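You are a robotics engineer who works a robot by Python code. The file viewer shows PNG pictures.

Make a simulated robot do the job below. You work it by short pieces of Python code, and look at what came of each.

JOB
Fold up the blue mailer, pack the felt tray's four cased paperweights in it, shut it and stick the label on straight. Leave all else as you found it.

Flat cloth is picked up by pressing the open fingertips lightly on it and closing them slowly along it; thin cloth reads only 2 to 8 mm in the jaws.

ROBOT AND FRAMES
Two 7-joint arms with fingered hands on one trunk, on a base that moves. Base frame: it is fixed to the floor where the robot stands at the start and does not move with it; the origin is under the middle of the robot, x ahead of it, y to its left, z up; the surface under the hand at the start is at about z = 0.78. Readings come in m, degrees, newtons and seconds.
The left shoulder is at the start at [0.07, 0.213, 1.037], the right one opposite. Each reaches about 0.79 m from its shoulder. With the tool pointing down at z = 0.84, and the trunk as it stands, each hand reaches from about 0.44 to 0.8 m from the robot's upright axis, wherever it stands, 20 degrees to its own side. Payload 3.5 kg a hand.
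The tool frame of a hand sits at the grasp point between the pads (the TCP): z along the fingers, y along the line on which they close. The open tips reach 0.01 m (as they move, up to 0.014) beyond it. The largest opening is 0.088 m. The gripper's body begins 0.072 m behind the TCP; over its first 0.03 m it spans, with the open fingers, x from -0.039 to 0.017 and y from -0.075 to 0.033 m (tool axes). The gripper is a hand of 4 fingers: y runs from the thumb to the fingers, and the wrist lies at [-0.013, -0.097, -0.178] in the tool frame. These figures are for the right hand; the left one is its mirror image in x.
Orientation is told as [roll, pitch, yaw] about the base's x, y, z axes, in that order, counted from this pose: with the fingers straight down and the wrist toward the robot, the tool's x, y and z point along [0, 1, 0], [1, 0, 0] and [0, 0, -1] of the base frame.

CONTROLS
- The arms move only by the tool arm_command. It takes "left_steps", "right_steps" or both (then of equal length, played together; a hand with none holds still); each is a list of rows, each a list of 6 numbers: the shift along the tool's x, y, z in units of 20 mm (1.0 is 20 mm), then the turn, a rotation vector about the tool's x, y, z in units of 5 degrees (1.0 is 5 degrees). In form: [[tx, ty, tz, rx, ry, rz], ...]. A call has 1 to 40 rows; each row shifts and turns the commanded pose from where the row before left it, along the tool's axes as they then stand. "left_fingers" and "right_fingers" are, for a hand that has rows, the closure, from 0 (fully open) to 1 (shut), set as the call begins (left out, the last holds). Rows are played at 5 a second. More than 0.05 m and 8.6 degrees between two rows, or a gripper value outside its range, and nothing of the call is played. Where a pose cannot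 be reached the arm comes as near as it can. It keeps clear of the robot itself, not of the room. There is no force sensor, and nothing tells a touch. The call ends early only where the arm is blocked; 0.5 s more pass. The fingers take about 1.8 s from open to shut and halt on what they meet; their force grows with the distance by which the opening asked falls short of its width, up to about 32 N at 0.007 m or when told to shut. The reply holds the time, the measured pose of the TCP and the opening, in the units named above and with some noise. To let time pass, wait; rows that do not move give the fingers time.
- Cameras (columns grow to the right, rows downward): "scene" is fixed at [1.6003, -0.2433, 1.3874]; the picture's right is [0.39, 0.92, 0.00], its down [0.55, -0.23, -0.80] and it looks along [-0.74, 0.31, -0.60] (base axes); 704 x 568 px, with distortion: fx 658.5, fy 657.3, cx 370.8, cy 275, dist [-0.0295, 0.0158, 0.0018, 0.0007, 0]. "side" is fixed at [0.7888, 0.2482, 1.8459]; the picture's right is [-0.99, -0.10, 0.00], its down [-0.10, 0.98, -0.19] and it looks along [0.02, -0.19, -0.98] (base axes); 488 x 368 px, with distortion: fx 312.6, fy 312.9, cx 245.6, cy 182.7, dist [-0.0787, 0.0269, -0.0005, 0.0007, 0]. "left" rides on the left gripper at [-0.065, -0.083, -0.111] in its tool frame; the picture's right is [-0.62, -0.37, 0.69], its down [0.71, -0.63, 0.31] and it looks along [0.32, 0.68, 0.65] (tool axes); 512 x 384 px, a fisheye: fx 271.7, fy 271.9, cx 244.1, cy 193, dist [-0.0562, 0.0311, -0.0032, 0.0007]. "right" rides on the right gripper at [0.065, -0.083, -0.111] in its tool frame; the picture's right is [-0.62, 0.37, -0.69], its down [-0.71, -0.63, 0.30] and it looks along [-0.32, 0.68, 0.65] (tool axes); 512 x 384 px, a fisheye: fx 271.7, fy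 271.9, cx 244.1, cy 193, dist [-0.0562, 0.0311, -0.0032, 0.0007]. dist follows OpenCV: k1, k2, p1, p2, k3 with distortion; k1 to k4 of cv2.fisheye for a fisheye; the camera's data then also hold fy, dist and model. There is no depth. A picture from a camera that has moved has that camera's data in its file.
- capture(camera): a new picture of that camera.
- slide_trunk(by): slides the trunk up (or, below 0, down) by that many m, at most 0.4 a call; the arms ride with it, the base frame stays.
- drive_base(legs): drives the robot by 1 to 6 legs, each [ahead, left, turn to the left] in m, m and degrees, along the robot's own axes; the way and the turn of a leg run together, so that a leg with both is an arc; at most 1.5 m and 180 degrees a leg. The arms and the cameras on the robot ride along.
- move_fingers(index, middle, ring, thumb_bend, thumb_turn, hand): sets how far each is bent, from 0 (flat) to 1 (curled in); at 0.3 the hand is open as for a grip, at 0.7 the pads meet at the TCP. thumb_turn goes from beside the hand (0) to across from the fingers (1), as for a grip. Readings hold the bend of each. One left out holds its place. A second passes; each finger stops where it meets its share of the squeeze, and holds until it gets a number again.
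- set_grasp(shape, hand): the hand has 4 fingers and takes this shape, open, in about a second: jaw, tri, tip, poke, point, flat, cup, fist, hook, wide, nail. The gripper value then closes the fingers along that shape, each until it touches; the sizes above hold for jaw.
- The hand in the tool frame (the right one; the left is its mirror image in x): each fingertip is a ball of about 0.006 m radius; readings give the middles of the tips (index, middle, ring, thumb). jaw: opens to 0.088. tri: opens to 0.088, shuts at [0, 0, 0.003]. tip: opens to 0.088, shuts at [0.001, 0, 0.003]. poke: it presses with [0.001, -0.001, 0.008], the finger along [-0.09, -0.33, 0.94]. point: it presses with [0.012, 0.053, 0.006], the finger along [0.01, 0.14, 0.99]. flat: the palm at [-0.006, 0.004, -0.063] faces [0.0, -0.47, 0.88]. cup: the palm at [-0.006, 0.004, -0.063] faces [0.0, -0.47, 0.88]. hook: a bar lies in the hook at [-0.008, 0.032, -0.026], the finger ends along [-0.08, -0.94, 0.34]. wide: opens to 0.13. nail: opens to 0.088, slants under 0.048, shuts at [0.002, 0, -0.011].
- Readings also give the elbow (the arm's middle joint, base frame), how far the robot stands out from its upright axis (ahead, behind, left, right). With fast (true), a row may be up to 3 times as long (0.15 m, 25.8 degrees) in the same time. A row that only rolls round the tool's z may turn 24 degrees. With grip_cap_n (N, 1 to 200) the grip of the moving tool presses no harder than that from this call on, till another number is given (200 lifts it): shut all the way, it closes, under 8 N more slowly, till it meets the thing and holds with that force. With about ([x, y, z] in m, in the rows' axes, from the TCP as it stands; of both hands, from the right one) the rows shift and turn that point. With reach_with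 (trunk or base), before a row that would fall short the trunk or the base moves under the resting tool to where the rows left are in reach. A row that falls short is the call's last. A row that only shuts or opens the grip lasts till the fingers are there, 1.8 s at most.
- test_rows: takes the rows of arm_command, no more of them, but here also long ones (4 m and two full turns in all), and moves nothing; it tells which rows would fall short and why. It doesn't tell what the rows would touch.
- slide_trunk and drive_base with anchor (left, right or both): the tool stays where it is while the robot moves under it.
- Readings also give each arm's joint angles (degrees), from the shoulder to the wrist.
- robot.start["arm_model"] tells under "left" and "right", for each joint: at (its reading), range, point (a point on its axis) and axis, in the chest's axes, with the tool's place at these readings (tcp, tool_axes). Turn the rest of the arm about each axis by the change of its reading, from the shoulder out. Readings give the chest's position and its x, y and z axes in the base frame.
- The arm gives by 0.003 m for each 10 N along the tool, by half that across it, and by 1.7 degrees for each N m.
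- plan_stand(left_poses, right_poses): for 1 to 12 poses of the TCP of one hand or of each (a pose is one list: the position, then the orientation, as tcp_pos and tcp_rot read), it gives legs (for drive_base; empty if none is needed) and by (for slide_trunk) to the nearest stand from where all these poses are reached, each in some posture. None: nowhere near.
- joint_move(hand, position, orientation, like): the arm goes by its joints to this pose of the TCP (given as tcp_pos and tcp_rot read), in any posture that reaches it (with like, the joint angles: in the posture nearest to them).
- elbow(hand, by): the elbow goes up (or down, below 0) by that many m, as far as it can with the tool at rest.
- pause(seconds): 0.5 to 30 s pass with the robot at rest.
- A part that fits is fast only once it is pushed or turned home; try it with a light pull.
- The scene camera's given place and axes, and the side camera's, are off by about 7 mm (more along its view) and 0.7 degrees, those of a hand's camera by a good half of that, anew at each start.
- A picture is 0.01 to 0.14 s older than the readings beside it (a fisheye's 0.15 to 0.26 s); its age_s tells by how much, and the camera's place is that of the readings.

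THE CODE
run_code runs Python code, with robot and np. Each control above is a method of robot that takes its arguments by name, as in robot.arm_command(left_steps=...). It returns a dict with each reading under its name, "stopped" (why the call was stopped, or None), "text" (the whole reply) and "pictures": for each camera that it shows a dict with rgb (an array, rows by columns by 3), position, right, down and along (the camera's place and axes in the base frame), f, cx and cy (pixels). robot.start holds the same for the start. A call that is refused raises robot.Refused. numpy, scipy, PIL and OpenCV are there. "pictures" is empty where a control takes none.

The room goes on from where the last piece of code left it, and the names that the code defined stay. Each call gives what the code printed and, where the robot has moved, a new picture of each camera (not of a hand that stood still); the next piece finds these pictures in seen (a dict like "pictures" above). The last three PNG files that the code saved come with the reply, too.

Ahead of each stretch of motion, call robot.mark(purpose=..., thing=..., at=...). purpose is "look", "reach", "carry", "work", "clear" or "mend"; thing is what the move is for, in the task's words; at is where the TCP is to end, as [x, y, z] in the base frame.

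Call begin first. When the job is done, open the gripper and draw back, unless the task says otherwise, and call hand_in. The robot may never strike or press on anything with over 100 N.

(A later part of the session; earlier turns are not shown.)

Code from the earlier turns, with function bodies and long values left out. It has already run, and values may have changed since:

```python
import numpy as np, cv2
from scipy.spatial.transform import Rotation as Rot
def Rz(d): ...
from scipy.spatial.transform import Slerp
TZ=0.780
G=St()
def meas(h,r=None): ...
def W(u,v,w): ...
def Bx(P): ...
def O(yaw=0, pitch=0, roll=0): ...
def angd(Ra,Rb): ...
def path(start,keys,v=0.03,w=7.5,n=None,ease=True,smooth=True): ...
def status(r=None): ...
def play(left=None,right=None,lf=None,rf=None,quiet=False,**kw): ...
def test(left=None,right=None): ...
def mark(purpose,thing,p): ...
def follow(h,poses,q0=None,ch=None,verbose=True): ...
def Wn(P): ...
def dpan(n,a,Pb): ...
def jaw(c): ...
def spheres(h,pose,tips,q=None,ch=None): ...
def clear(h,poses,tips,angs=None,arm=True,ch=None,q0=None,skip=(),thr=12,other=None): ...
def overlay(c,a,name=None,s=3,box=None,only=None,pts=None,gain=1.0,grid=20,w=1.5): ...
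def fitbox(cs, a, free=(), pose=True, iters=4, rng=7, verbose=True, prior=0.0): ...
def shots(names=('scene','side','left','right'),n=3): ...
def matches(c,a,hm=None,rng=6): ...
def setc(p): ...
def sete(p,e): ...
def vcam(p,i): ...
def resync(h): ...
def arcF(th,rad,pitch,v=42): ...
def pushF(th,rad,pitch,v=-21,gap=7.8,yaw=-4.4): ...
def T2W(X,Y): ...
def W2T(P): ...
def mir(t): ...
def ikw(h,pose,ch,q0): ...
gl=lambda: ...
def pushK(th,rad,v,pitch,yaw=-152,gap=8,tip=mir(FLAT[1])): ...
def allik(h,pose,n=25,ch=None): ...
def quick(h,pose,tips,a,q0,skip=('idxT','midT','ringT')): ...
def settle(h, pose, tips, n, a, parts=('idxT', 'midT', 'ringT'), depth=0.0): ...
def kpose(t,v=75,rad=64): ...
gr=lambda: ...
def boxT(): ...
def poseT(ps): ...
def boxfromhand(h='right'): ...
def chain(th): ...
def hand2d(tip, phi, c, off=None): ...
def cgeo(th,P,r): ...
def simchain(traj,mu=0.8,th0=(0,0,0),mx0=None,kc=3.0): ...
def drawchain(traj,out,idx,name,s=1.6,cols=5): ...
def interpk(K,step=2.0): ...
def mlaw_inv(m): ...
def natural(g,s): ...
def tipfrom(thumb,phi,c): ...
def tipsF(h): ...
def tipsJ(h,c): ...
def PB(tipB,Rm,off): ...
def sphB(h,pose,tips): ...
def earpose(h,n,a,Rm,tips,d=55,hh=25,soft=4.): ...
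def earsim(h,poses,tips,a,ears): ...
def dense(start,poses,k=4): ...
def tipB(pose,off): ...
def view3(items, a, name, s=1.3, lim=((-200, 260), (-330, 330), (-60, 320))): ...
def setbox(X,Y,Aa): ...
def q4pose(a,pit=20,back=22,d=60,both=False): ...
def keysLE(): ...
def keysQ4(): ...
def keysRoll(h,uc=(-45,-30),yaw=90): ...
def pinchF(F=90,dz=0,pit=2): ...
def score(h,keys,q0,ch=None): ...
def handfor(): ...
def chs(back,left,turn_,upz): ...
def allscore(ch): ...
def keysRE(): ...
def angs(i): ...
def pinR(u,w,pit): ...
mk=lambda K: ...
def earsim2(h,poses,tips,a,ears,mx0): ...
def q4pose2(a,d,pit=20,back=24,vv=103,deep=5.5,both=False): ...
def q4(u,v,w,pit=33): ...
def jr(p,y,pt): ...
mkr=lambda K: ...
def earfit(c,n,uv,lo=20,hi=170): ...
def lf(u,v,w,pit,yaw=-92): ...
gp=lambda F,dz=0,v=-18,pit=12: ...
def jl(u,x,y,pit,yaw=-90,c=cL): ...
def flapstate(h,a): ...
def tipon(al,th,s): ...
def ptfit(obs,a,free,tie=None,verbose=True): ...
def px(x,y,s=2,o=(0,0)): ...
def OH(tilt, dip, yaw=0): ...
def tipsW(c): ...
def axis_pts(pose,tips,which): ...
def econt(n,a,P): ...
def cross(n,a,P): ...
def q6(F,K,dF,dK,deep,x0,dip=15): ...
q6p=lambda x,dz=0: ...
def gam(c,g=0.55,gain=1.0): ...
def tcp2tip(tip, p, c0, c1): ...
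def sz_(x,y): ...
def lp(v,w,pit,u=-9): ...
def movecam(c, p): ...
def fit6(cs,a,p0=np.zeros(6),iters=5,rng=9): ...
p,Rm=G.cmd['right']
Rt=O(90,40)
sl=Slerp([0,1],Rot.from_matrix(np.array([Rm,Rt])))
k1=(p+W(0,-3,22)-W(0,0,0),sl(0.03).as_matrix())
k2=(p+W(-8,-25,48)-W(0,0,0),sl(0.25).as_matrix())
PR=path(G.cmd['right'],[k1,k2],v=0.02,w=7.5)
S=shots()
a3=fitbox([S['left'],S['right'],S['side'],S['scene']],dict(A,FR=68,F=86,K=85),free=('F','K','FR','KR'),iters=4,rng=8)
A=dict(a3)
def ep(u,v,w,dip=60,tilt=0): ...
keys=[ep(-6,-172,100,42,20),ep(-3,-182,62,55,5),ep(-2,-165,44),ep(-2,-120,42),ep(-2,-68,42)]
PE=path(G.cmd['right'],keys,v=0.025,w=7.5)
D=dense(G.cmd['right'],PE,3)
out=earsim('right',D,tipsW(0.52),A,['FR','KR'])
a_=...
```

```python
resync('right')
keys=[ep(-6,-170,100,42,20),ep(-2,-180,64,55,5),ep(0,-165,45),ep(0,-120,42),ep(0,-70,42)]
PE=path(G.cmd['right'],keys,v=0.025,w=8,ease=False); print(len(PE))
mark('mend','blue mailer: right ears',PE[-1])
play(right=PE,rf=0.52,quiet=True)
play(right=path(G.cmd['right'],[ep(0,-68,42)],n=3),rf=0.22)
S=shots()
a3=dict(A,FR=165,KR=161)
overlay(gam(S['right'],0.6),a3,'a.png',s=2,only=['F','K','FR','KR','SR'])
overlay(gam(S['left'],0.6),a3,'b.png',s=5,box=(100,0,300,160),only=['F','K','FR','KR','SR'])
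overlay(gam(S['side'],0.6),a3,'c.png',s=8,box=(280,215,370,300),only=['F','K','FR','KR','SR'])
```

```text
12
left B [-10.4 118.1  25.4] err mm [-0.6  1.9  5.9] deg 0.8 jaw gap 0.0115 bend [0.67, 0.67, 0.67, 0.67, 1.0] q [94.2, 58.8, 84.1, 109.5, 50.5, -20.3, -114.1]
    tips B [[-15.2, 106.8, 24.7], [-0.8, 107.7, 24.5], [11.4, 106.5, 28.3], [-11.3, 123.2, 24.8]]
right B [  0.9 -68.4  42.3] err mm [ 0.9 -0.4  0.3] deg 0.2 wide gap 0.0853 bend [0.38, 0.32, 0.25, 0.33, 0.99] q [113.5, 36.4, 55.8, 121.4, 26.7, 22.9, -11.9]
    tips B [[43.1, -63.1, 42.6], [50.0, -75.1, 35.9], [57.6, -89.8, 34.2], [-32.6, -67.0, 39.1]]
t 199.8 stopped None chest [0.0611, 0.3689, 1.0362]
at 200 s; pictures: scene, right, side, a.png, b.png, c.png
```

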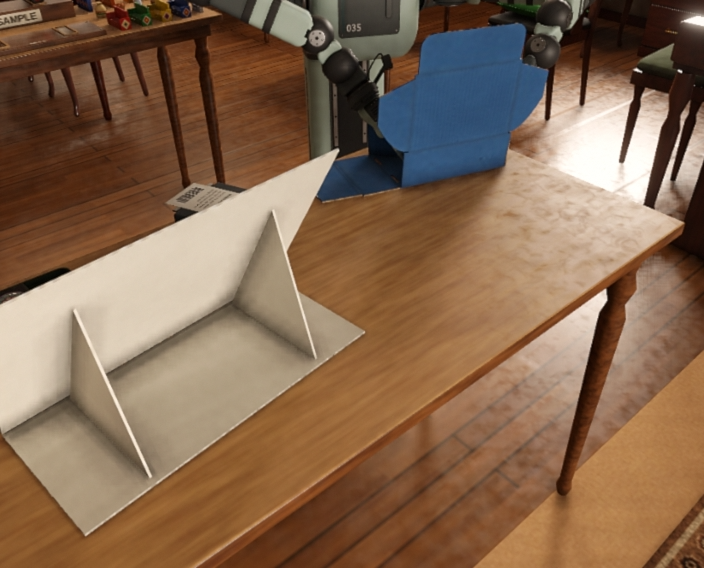

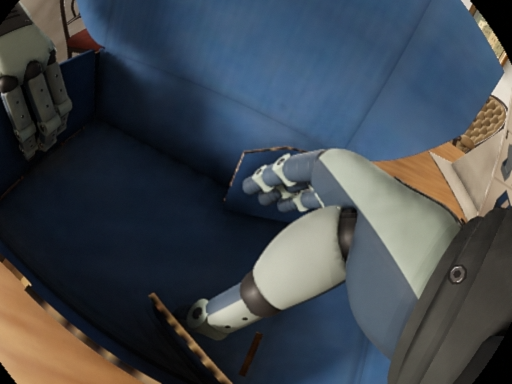

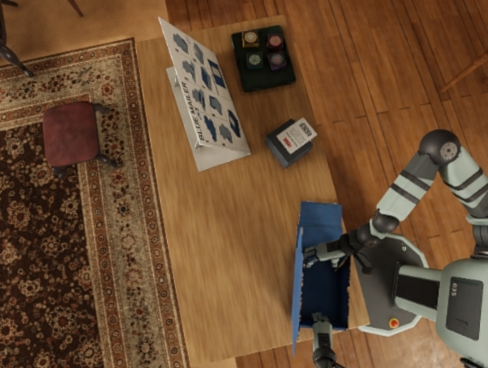

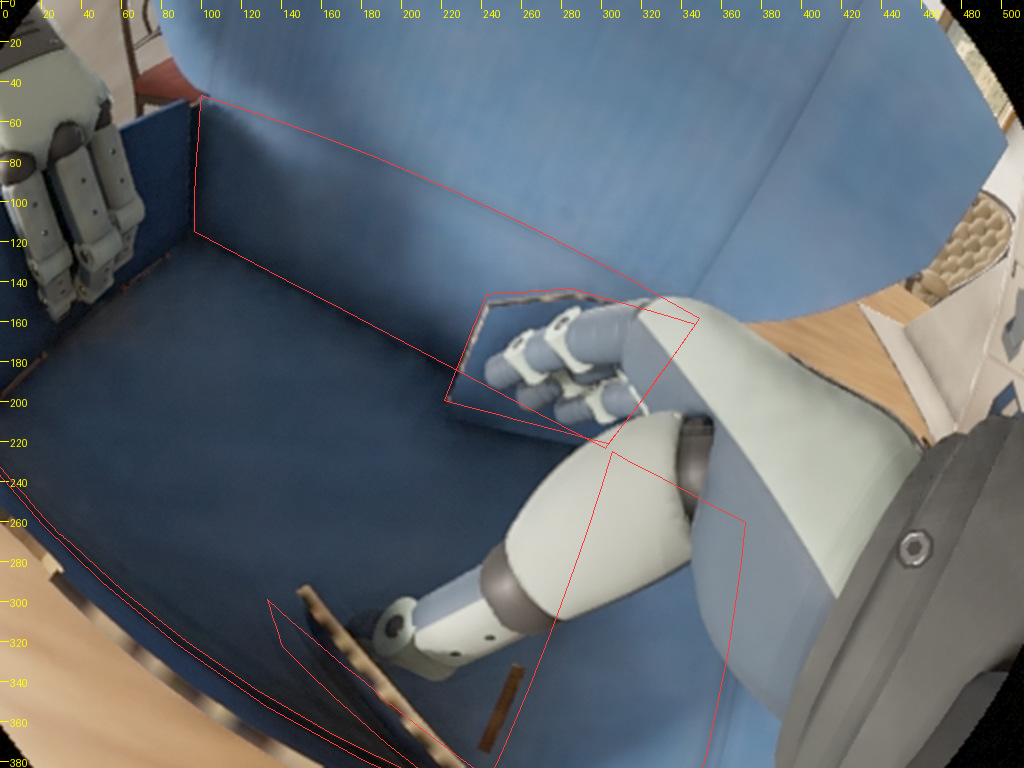

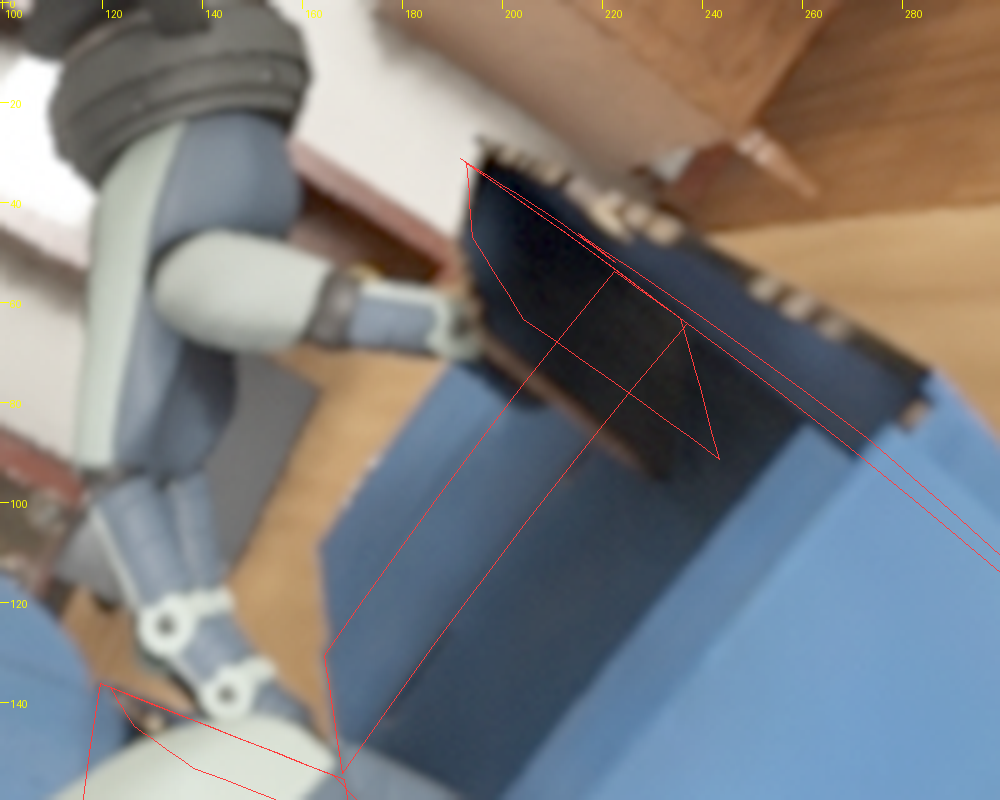

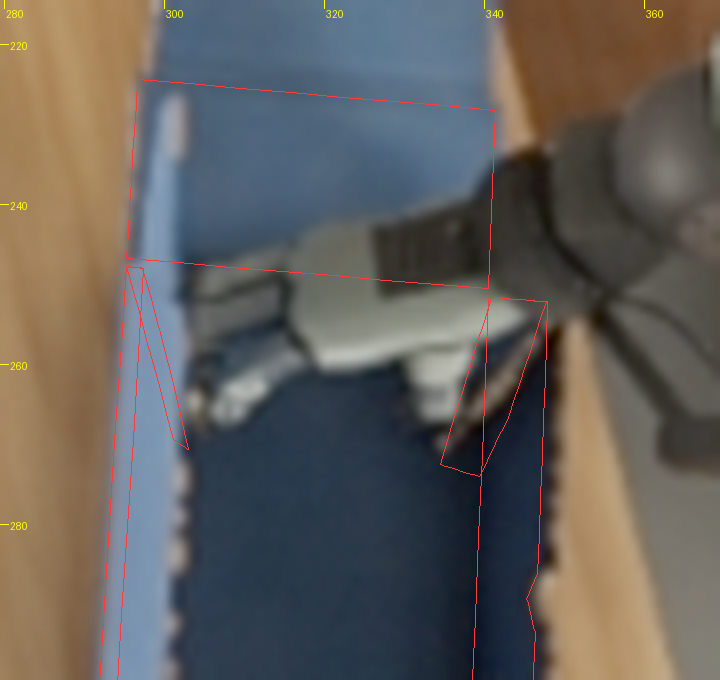

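```python
a3=fitbox([S['left'],S['right'],S['side'],S['scene']],dict(A,FR=150,KR=158,F=86),free=('F','K'),iters=3,rng=6); A=dict(a3)
Rt=O(90-10,56); sl=Slerp([0,1],Rot.from_matrix(np.array([OH(0,60),Rt]))); print(angd(OH(0,60),Rt))
keys=[ep(-10,-57,42),(W(-10,-70,90),sl(0.03).as_matrix()),(W(-30,-150,118),sl(0.25).as_matrix()),(W(-70,-250,105),sl(0.6).as_matrix())]
PE=path(G.cmd['right'],[keys[0]],n=2,ease=False); PE+=path(PE[-1],keys[1:],v=0.035,w=8,ease=False); print(len(PE))
Q=clear('right',PE,tipsW(0.22),dict(A,FR=80,KR=80),skip=('FR','KR'),thr=25,other=spheres('left',meas('left'),G.last['left_fingertips']))
Q=clear('right',PE[5:],tipsW(0.22),dict(A,FR=80,KR=80),thr=25,arm=False)
test(right=PE)
```

```text
fit: shift from start [-111.5  200.4] ang 0.65 {'F': 87.5, 'K': 85.1} n 532 med 0.51 {'F': 36, 'K': 84}
85.98649707778647
10
right clear: F/thT 5@1, F/th 9@1, K/ringT 20@0, K/midT 21@0, K/idxT 22@0, K/ring 23@0, K/mid 23@0, F/thb 24@1, K/idx 25@0, B/ringT 25@0
   q end [110.  87.  54. 115.   4. -36. -85.] min margin [51. 58. 87. 15. 53. 79. 87.]
right clear: free
every row is in reach
right fingertips at the last pose, as now bent (base frame): [[0.485, 0.134, 0.91], [0.5, 0.129, 0.91], [0.515, 0.121, 0.915], [0.441, 0.095, 0.862]]
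at 200 s; pictures: scene, side
```

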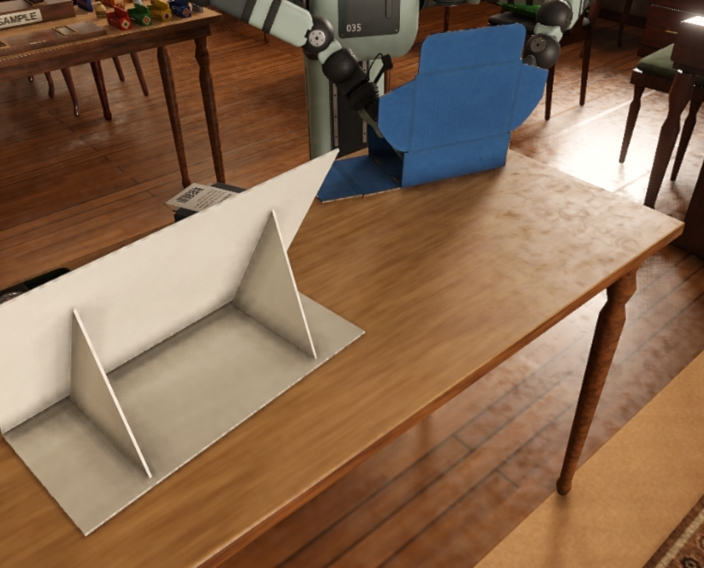

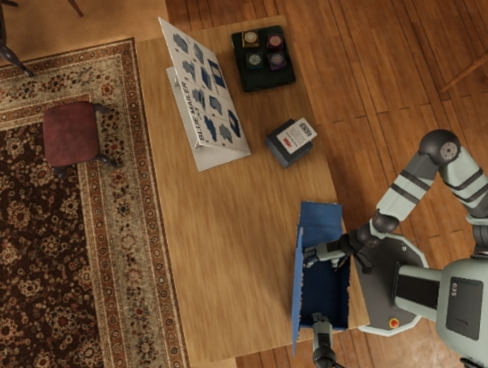

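```python
mark('reach','blue mailer: right side flap',PE[-1])
play(right=PE)
S=shots()
a3=fitbox([S['left'],S['right'],S['side'],S['scene']],dict(A,FR=78,KR=78),free=('F','K','FR','KR'),iters=4,rng=8)
overlay(gam(S['right'],0.6),a3,'a.png',s=2,only=['F','K','FR','KR','SR'])
overlay(gam(S['left'],0.6),a3,'b.png',s=5,box=(100,0,300,160),only=['F','K','FR','KR','SR'])
overlay(gam(S['side'],0.6),a3,'c.png',s=8,box=(280,195,370,280),only=['F','K','FR','KR','SR'])
```

```text
left B [-10.7 117.6  25.3] err mm [-0.6  1.5  5.8] deg 0.7 jaw gap 0.0115 bend [0.68, 0.67, 0.67, 0.67, 1.0] q [94.2, 58.7, 84.0, 109.4, 50.5, -20.4, -114.1]
    tips B [[-15.5, 107.8, 24.5], [-1.0, 107.2, 24.4], [11.2, 106.0, 28.2], [-11.6, 122.6, 24.7]]
right B [ -70.1 -248.9  105.3] err mm [-0.1  1.1  0.3] deg 0.5 wide gap 0.1017 bend [0.26, 0.26, 0.25, 0.02, 0.98] q [117.6, 88.4, 46.3, 116.5, 4.2, -35.2, -85.6]
    tips B [[-38.1, -221.3, 142.3], [-27.5, -227.3, 136.4], [-17.7, -237.0, 134.5], [-107.3, -278.4, 73.0]]
t 202.9 stopped None chest [0.0612, 0.3681, 1.0355]
fit: shift from start [-111.2  199.7] ang 0.71 {'F': 86.3, 'K': 85.2, 'FR': 82.3, 'KR': 80.6} n 767 med 0.51 {'F': 96, 'K': 94, 'FR': 23, 'KR': 18}
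at 203 s; pictures: scene, right, side, a.png, b.png, c.png
```

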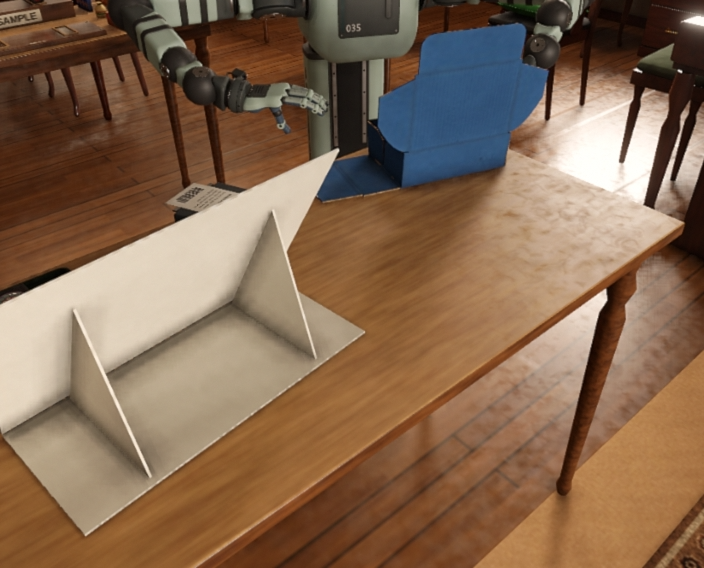

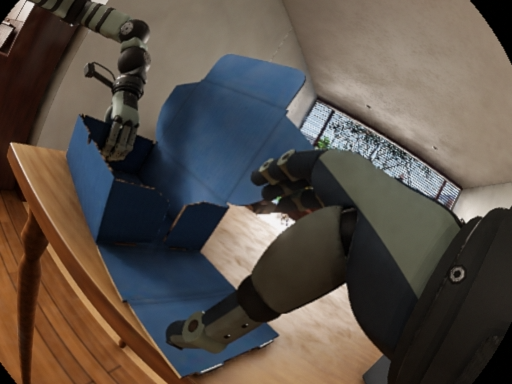

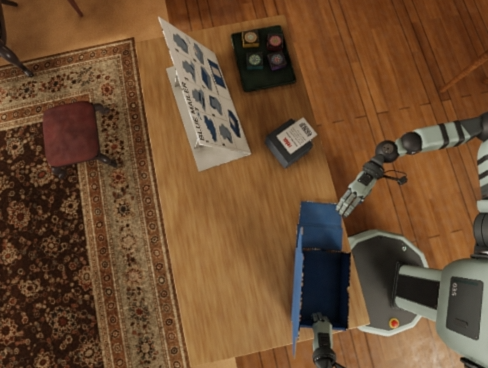

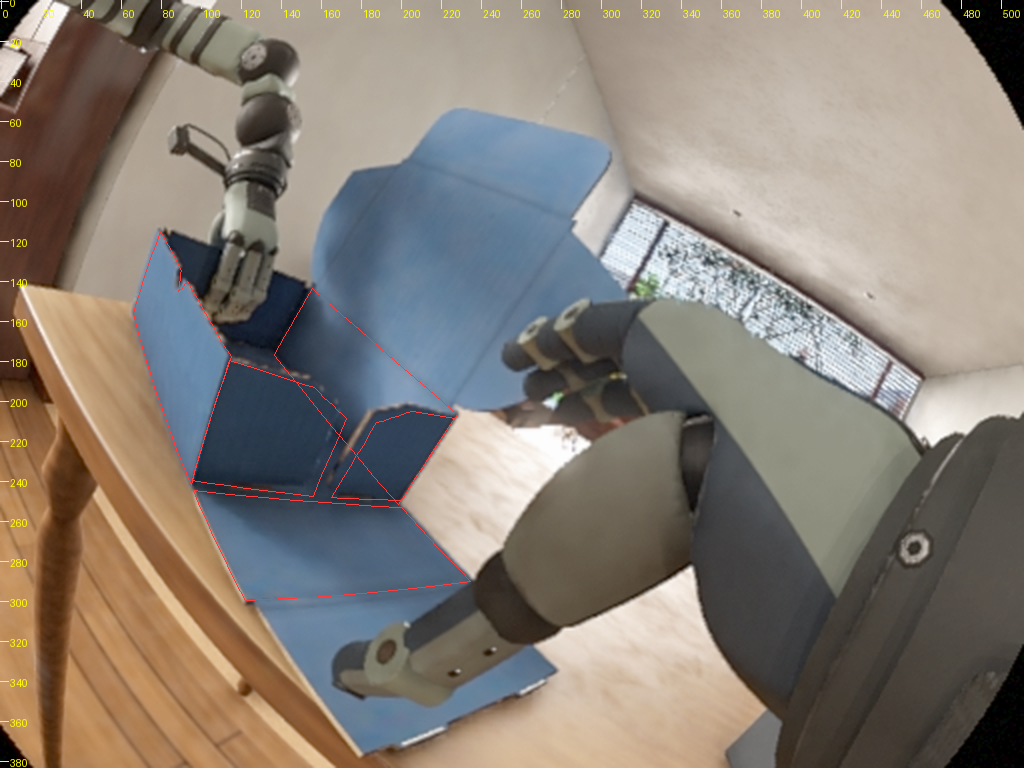

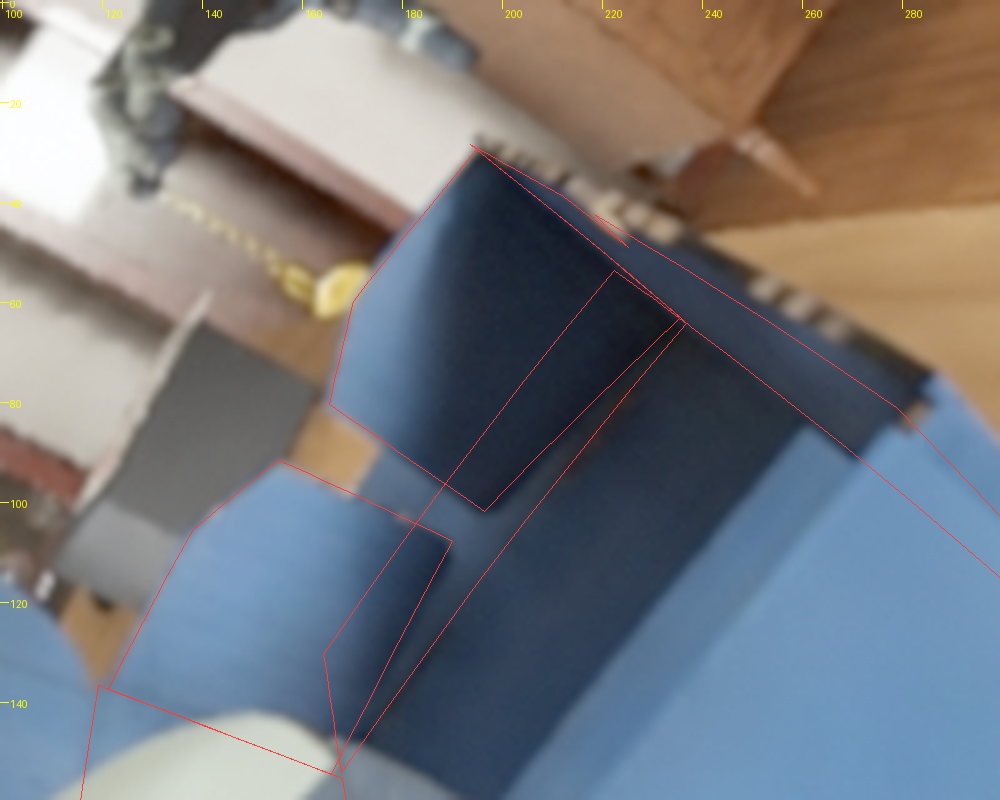

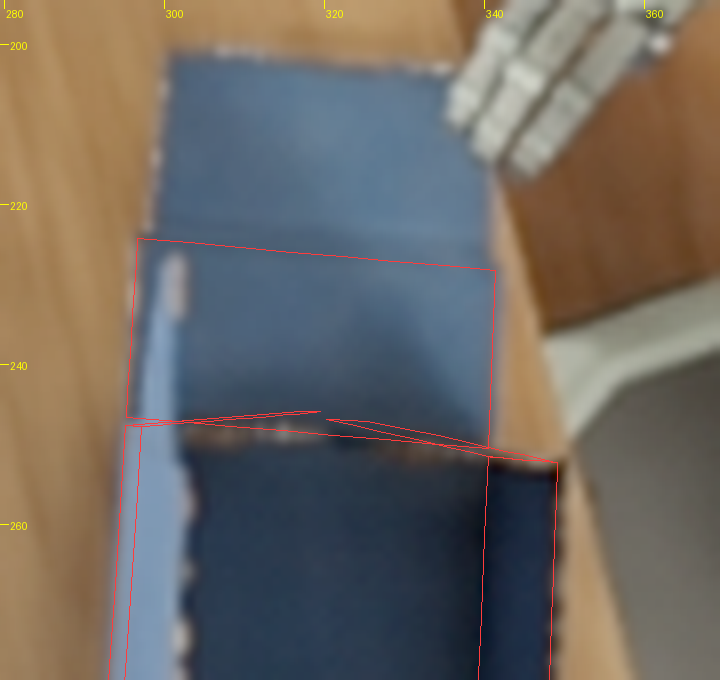

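```python
A=dict(a3); Cs,As=G.C.copy(),G.A
def edge_u(v):
    a,b_=Bx(T2W(0,0)),Bx(T2W(0,1)); return a[0]+(b_[0]-a[0])*(v-a[1])/(b_[1]-a[1])
piv=W(-10,115,0)
def turned(d,du=0):
    G.C,G.A=Cs.copy(),As; sh=(W(du,0,0)-W(0,0,0))[:2]
    G.C=(piv+Rz(d)@(np.r_[Cs,TZ]-piv))[:2]+sh; G.A=As+d
for d,du in [(0,0),(-9,0),(-11,0),(-8,-15),(-10,-10)]:
    turned(d,du); print(d,du,[round(edge_u(v)) for v in (118,0,-118,-193,-240,-252,-272)],np.round(W2T(W(0,0,0)),3))
turned(-10,-5)
def jw(u,x,y,pit,c=0.546,yaw=90):
    return PB((u,-118-x,y),O(yaw,pit),tipsW(c)[1])
KRr=[(-48,134,-24,56),(-48,132,14,56),(-42,124,45,56),(-30,105,80,56),(-15,76,108,56),(-5,45,122,56),(0,17,124,54),(0,-13,122,50)]
app=[jw(-62,170,80,56),jw(-55,186,10,56),jw(-50,165,-26,56),jw(-48,134,-24,56)]
PR=path(G.cmd['right'],app,v=0.035,w=8); print(len(PR))
Q=clear('right',PR,tipsW(0.546),A,thr=25)
PR2=path(PR[-1],[jw(*k) for k in KRr[1:]],v=0.02)
Q2=clear('right',PR2,tipsW(0.546),A,thr=25,skip=('SR','PR','IR'),q0=Q[-1])
view3([('right',PR[3],tipsW(0.546)),('right',PR[-1],tipsW(0.546))],A,'a.png',s=1.0,lim=((-300,200),(-560,250),(-150,320)))
G.C,G.A=Cs.copy(),As
```

```text
0 0 [-184, -147, -110, -86, -71, -67, -61] [0.14  0.159]
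-9 0 [-196, -137, -78, -41, -17, -11, -1] [0.123 0.154]
-11 0 [-200, -136, -71, -31, -5, 2, 13] [0.119 0.152]
-8 -15 [-179, -122, -66, -30, -8, -2, 8] [0.11 0.15]
-10 -10 [-187, -126, -64, -25, 0, 6, 16] [0.111 0.15 ]
10
right clear: IR/mid -2@9, IR/idx -1@9, IR/ring -1@9, IR/ringT 16@9, IR/idxT 18@9, IR/midT 18@9
   q end [ 55.  65.  66.  79. -52. -72. -96.] min margin [54. 54. 65. 29. 26. 34. 68.]
right clear: FR/thT 19@13, KR/thT 24@13
   q end [101.  60.  48. 109. -24. -41. -99.] min margin [69. 74. 85. 35. 34. 44. 72.]
at 203 s; pictures: a.png
```

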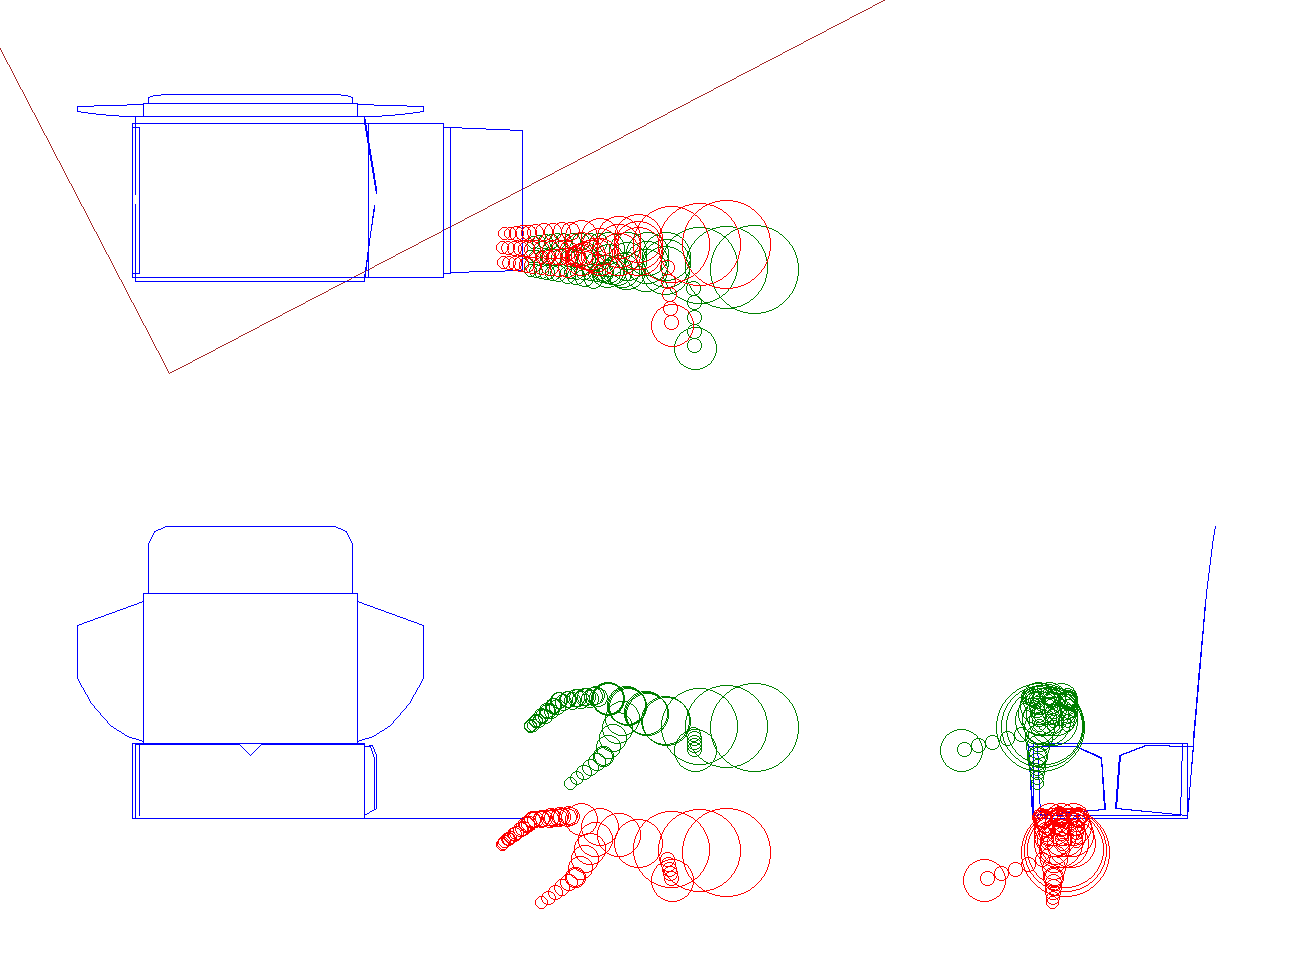

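```python
G.C,G.A=Cs.copy(),As
pL,RL=G.cmd['left']; sh=W(-5,0,0)-W(0,0,0); upv=np.array([0,0,0.0052])
def lturn(f,dz): return (piv+Rz(-10.5*f)@(pL-piv)+sh*f+upv*dz,Rz(-10.5*f)@RL)
PLy=[lturn(0,1),lturn(.1,1),lturn(.3,1),lturn(.55,1),lturn(.8,1),lturn(.95,1),lturn(1,1),lturn(1,0.1)]
turned(-10,-5)
PR=path(G.cmd['right'],[jw(-62,172,80,56),jw(-55,186,10,56),jw(-52,180,-26,56)],v=0.035,w=8); print(len(PR))
Q=clear('right',PR,tipsW(0.546),A,thr=25)
mark('carry','blue mailer',PLy[-1])
play(left=PLy,right=PR,rf=0.546)
S=shots()
a3=fitbox([S['left'],S['right'],S['side'],S['scene']],A,free=('F','K','FR','KR'),iters=5,rng=12)
print(G.A,[round(edge_u(v)) for v in (118,0,-118,-193,-240,-252,-272)])
overlay(gam(S['right'],0.6),a3,'a.png',s=2)
overlay(gam(S['side'],0.6),a3,'c.png',s=4,box=(260,140,440,368))
```

```text
9
right clear: IR/midT 24@7
   q end [ 39.  66.  88.  71. -53. -84. -90.] min margin [54. 54. 59. 29. 26. 31. 67.]
left B [ -9.4 118.6  24.8] err mm [1.3 2.1 4.8] deg 0.4 jaw gap 0.0108 bend [0.67, 0.69, 0.71, 0.68, 1.0] q [96.2, 55.7, 81.6, 105.2, 53.0, -28.0, -123.4]
    tips B [[-12.7, 107.5, 23.3], [-1.2, 109.6, 24.4], [13.8, 111.4, 28.9], [-12.1, 123.7, 24.4]]
right B [ -61.2 -318.   -52.2] err mm [0.1 2.8 1.3] deg 0.1 wide gap 0.0607 bend [0.43, 0.43, 0.43, 0.42, 0.99] q [38.8, 64.8, 86.8, 68.5, -61.9, -83.8, -82.5]
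    tips B [[-65.8, -295.5, -24.9], [-52.3, -295.8, -24.9], [-37.5, -298.5, -22.2], [-61.2, -335.7, -84.2]]
t 205.1 stopped None chest [0.0617, 0.368, 1.0358]
fit: shift from start [-111.   200.9] ang 4.13 {'F': 86.0, 'K': 85.2, 'FR': 85.2, 'KR': 96.6} n 574 med 0.50 {'F': 78, 'K': 84, 'FR': 23, 'KR': 0}
4.13086325732154 [-174, -145, -115, -96, -84, -81, -76]
at 205 s; pictures: scene, right, left, side, a.png, c.png
```

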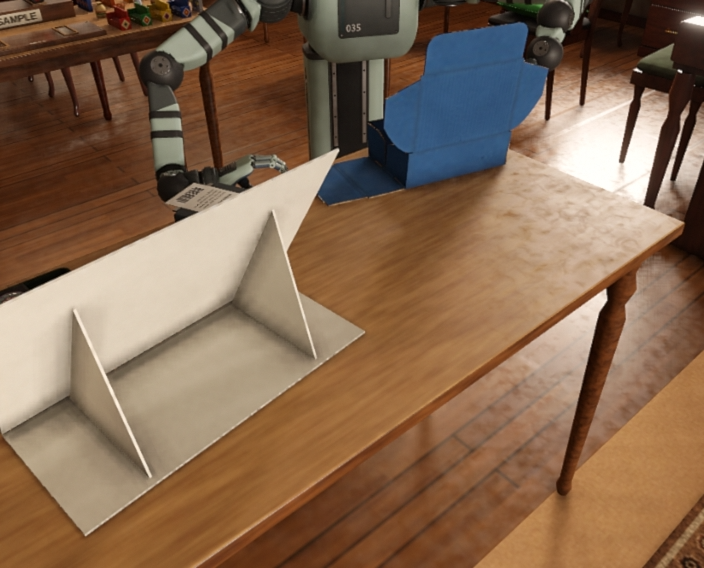

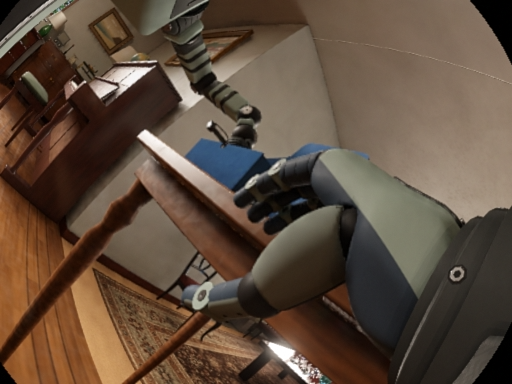

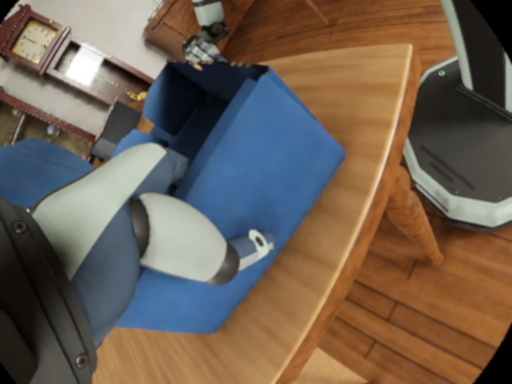

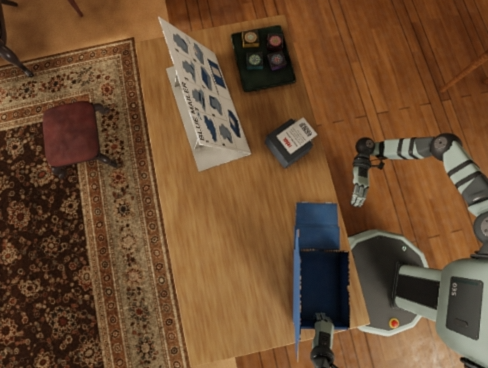

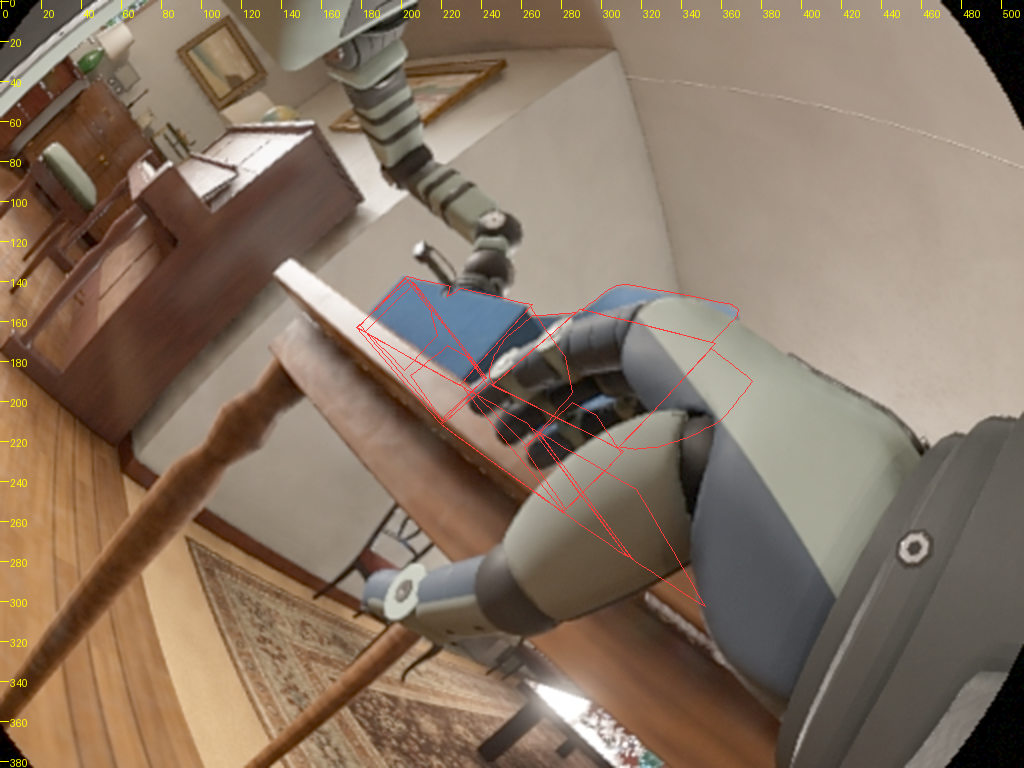

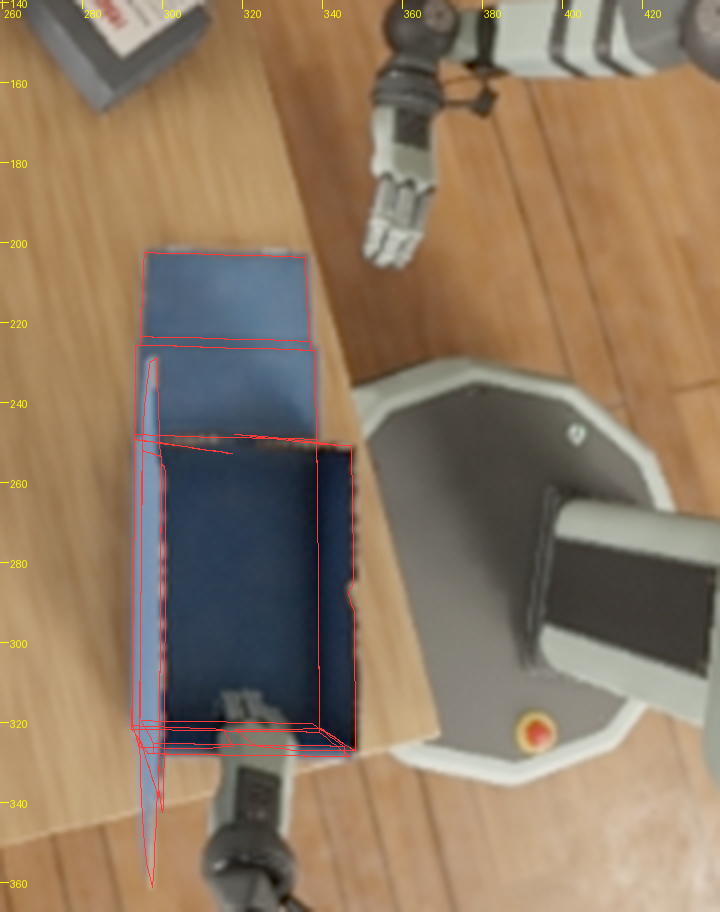

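```python
A=dict(a3,KR=82,FR=83); Cs,As=G.C.copy(),G.A
pL,RL=G.cmd['left']; pm=meas('left')[0]; pb=Bx(pm); print(pb)
# trailer model: a point 257 mm from the pinch moves only along the box's axis
def steer(dU,dV,n=60):
    pts=[]; P=np.array([0.,0.]); T=np.array([0.,-257.])
    for t in np.linspace(0,1,n+1)[1:]:
        s=t*t*(3-2*t); P=np.array([dU*np.sin(np.pi/2*min(1,1.25*s))-0*s,dV*s**2]); d=T-P; T=P+d/np.linalg.norm(d)*257
        pts.append((P.copy(),np.degrees(np.arctan2(d[0],-d[1]))))
    return pts
for dU,dV in [(40,-60),(45,-70),(50,-50),(35,-90)]:
    G.C,G.A=Cs.copy(),As; P,an=steer(dU,dV)[-1]; pw=pm+W(P[0],P[1],0)-W(0,0,0)
    G.A=As+an; G.C=(pw-Rz(G.A)@np.r_[pb[:2],0]/1000)[:2]
    print(dU,dV,round(G.A,1),[round(edge_u(v)) for v in (118,0,-118,-193,-240,-252,-272)],np.round(W2T(W(0,0,0)),3),'right tip now',np.round(tipB(meas('right'),tipsW(0.546)[1])))
G.C,G.A=Cs.copy(),As
```

```text
[ -6.33740148 117.94274606  24.8       ]
40 -60 -6.8 [-213, -158, -102, -67, -45, -40, -30] [0.143 0.22 ] right tip now [-117. -242.  -25.]
45 -70 -8.6 [-219, -159, -99, -61, -37, -31, -21] [0.142 0.229] right tip now [-113. -237.  -25.]
50 -50 -9.0 [-230, -170, -109, -70, -46, -39, -29] [0.151 0.211] right tip now [-111. -258.  -25.]
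35 -90 -6.5 [-199, -144, -90, -55, -34, -28, -19] [0.131 0.248] right tip now [-120. -211.  -25.]
at 205 s; pictures: none, as the robot has not moved
```

```python
st=steer(45,-70); G.C,G.A=Cs.copy(),As
base=pL+np.array([0,0,0.008])
PLs=[(base,RL)]+[(base+W(P[0],P[1],0)-W(0,0,0),Rz(an)@RL) for P,an in st[7::8]+[st[-1]]]
PLs.append((PLs[-1][0]-np.array([0,0,0.0075]),PLs[-1][1]))
print(len(PLs),[np.round(Bx(p[0])) for p in PLs])
Q=follow('left',PLs); print(np.round(Q[-1]))
P,an=st[-1]; pw=pm+W(P[0],P[1],0)-W(0,0,0); G.A=As+an; G.C=(pw-Rz(G.A)@np.r_[pb[:2],0]/1000)[:2]
PR=path(G.cmd['right'],[jw(-90,134,-47,56)],n=5)
Q=clear('right',PR,tipsW(0.546),A,thr=40)
test(left=PLs,right=PR)
```

```text
10 [array([ -8., 116.,  28.]), array([ -4., 116.,  28.]), array([  7., 114.,  28.]), array([ 21., 108.,  28.]), array([32., 95., 28.]), array([37., 78., 28.]), array([37., 60., 28.]), array([37., 48., 28.]), array([37., 46., 28.]), array([37., 46., 21.])]
[ 108.   31.   55.   84.   32.  -46. -123.]
right clear: IR/ring 13@1, IR/mid 24@3, IR/ringT 30@0, IR/idx 37@4, table/ringT 37@4, table/ring 38@4, IR/palm 39@0
   q end [ 34.  59. 101.  58. -41. -93. -95.] min margin [100.  82.  46.  56.  28.  22.  77.]
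every row is in reach
left fingertips at the last pose, as now bent (base frame): [[0.556, 0.4, 0.8], [0.569, 0.397, 0.801], [0.582, 0.394, 0.806], [0.563, 0.415, 0.801]]
right fingertips at the last pose, as now bent (base frame): [[0.413, 0.059, 0.733], [0.426, 0.057, 0.733], [0.44, 0.053, 0.736], [0.412, 0.019, 0.674]]
at 205 s; pictures: scene, side
```

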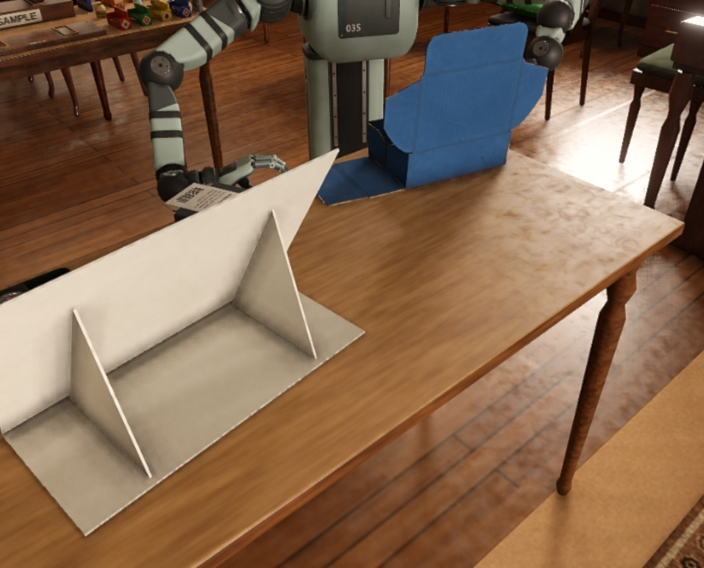

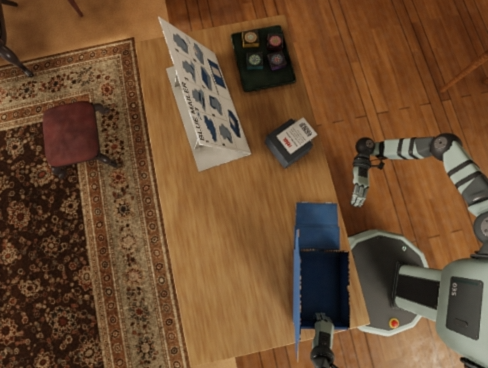

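```python
mark('carry','blue mailer',PLs[-1])
play(left=PLs,right=PR)
S=shots()
a3=fitbox([S['left'],S['side'],S['scene']],A,free=('F','K'),iters=6,rng=13)
print(G.A,[round(edge_u(v)) for v in (118,0,-118,-193,-240,-252,-272)]); status()
overlay(gam(S['right'],0.6),a3,'a.png',s=2)
overlay(gam(S['side'],0.6),a3,'c.png',s=4,box=(260,140,440,368))
```

```text
left B [ -7.2 115.5  26. ] err mm [ 0.4 -0.4  5.5] deg 0.4 jaw gap 0.01 bend [0.67, 0.69, 0.71, 0.68, 1.0] q [96.9, 33.7, 78.2, 80.5, 56.2, -39.2, -136.7]
    tips B [[-13.1, 105.4, 24.5], [-1.3, 104.8, 25.6], [13.6, 103.1, 30.2], [-7.8, 121.1, 25.3]]
right B [-100.  -273.   -74.4] err mm [-0.7  1.8  0.1] deg 0.2 wide gap 0.0607 bend [0.43, 0.43, 0.43, 0.42, 0.99] q [31.5, 56.6, 104.0, 54.7, -50.5, -95.0, -86.5]
    tips B [[-104.6, -250.5, -47.1], [-91.1, -250.8, -47.0], [-76.3, -253.6, -44.4], [-100.0, -290.7, -106.4]]
t 207.3 stopped None chest [0.0616, 0.3684, 1.0409]
fit: shift from start [-122.6  131.1] ang -10.69 {'F': 86.7, 'K': 85.1} n 515 med 0.51 {'F': 42, 'K': 92}
-10.690330039011242 [-225, -160, -94, -53, -27, -20, -9]
left B [ -9.5 115.8  26. ] err mm [ 0.4 -0.4  5.5] deg 0.4 jaw gap 0.01 bend [0.67, 0.69, 0.71, 0.68, 1.0] q [96.9, 33.7, 78.2, 80.5, 56.2, -39.2, -136.7]
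    tips B [[-15.0, 105.5, 24.5], [-3.2, 105.4, 25.6], [11.8, 104.2, 30.2], [-10.3, 121.4, 25.3]]
right B [ -87.8 -275.8  -74.4] err mm [-0.7  1.7  0.1] deg 0.2 wide gap 0.0607 bend [0.43, 0.43, 0.43, 0.42, 0.99] q [31.5, 56.6, 104.0, 54.7, -50.5, -95.0, -86.5]
    tips B [[-93.2, -253.5, -47.1], [-79.7, -253.3, -47.0], [-64.9, -255.5, -44.4], [-87.1, -293.5, -106.4]]
t 207.3 stopped None chest [0.0616, 0.3684, 1.0409]
at 207 s; pictures: scene, right, left, side, a.png, c.png
```

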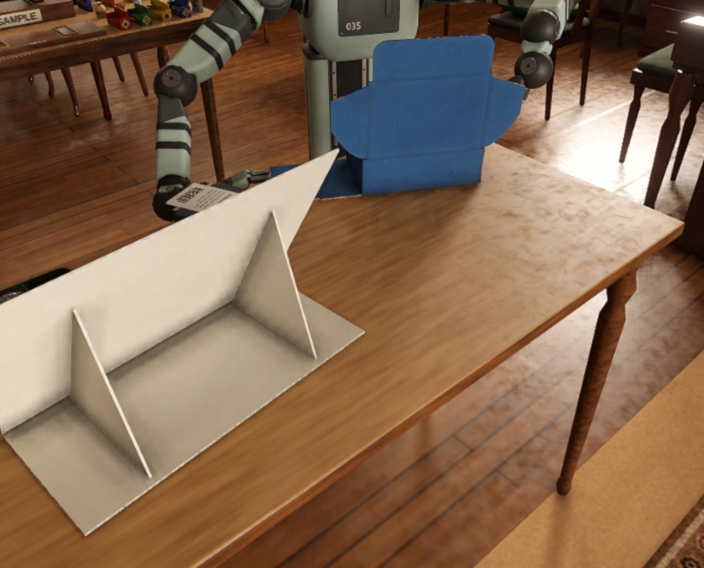

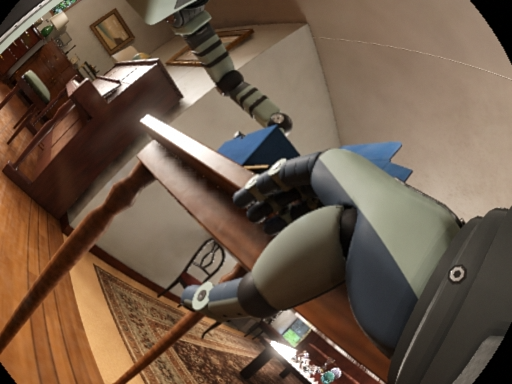

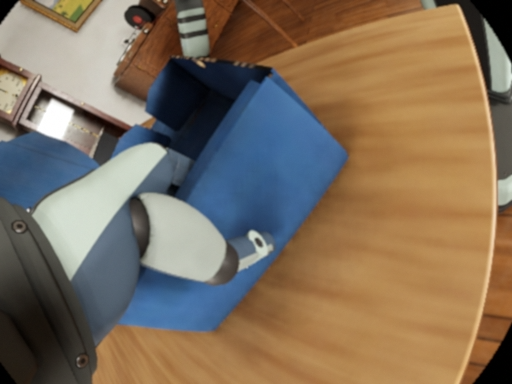

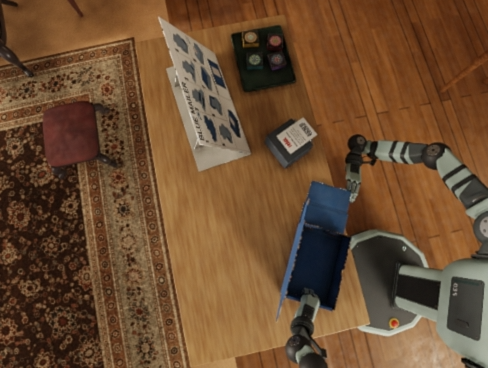

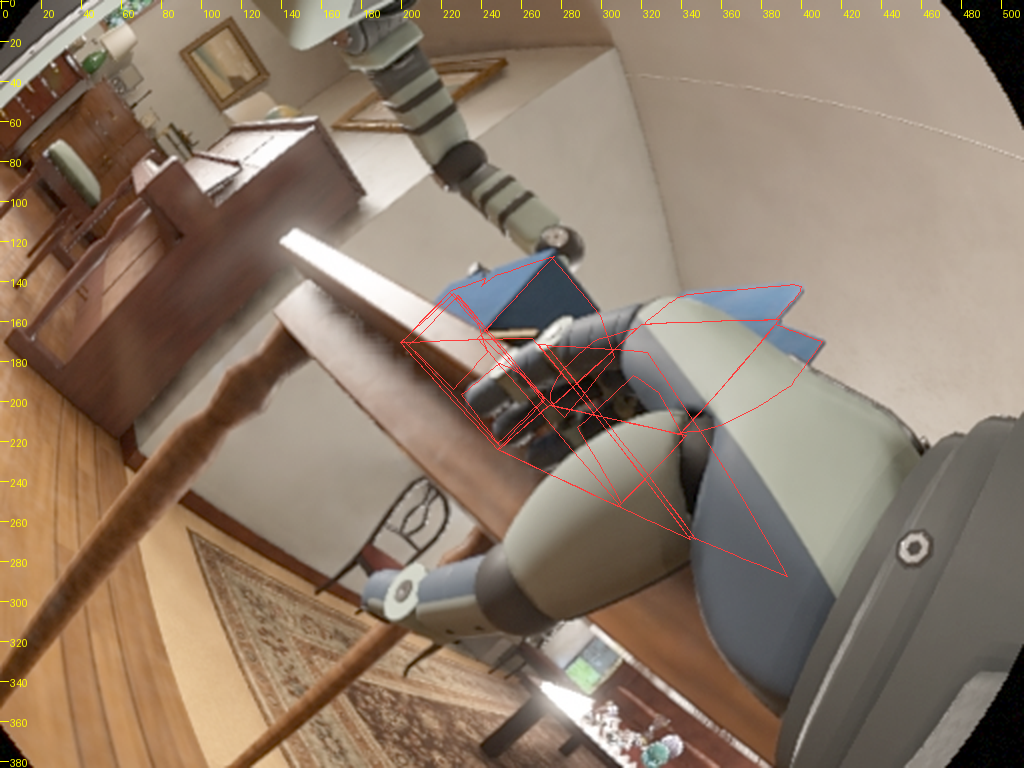

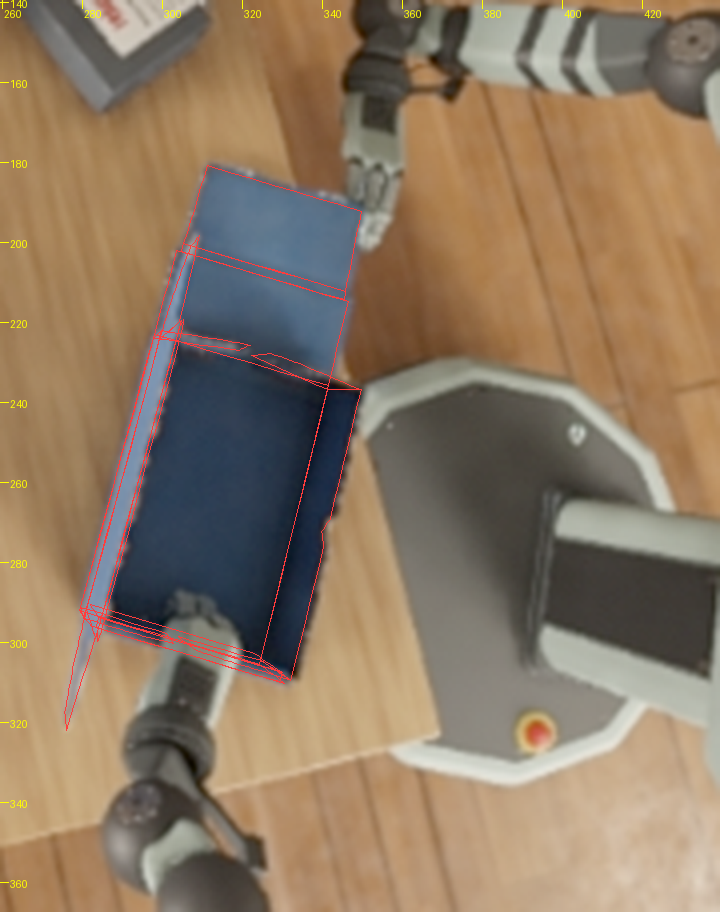

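```python
A=dict(a3); resync('right')
KRr=[(-63,134,-37,56),(-58,134,-12,56),(-55,132,14,56),(-46,124,45,56),(-31,105,80,56),(-15,76,108,56),(-4,45,122,55),(0,15,125,52)]
PR=path(G.cmd['right'],[jw(*k) for k in KRr],v=0.02); print(len(PR))
Q=clear('right',PR,tipsW(0.546),A,thr=25,skip=('SR','PR','IR'))
test(right=PR)
```

```text
15
right clear: table/ringT 15@2, table/ring 17@2
   q end [ 90.  63.  59.  89. -30. -60. -90.] min margin [80. 78. 45. 53. 37. 23. 82.]
every row is in reach
right fingertips at the last pose, as now bent (base frame): [[0.513, 0.162, 0.905], [0.527, 0.16, 0.905], [0.54, 0.155, 0.908], [0.51, 0.118, 0.849]]
at 207 s; pictures: scene, side
```

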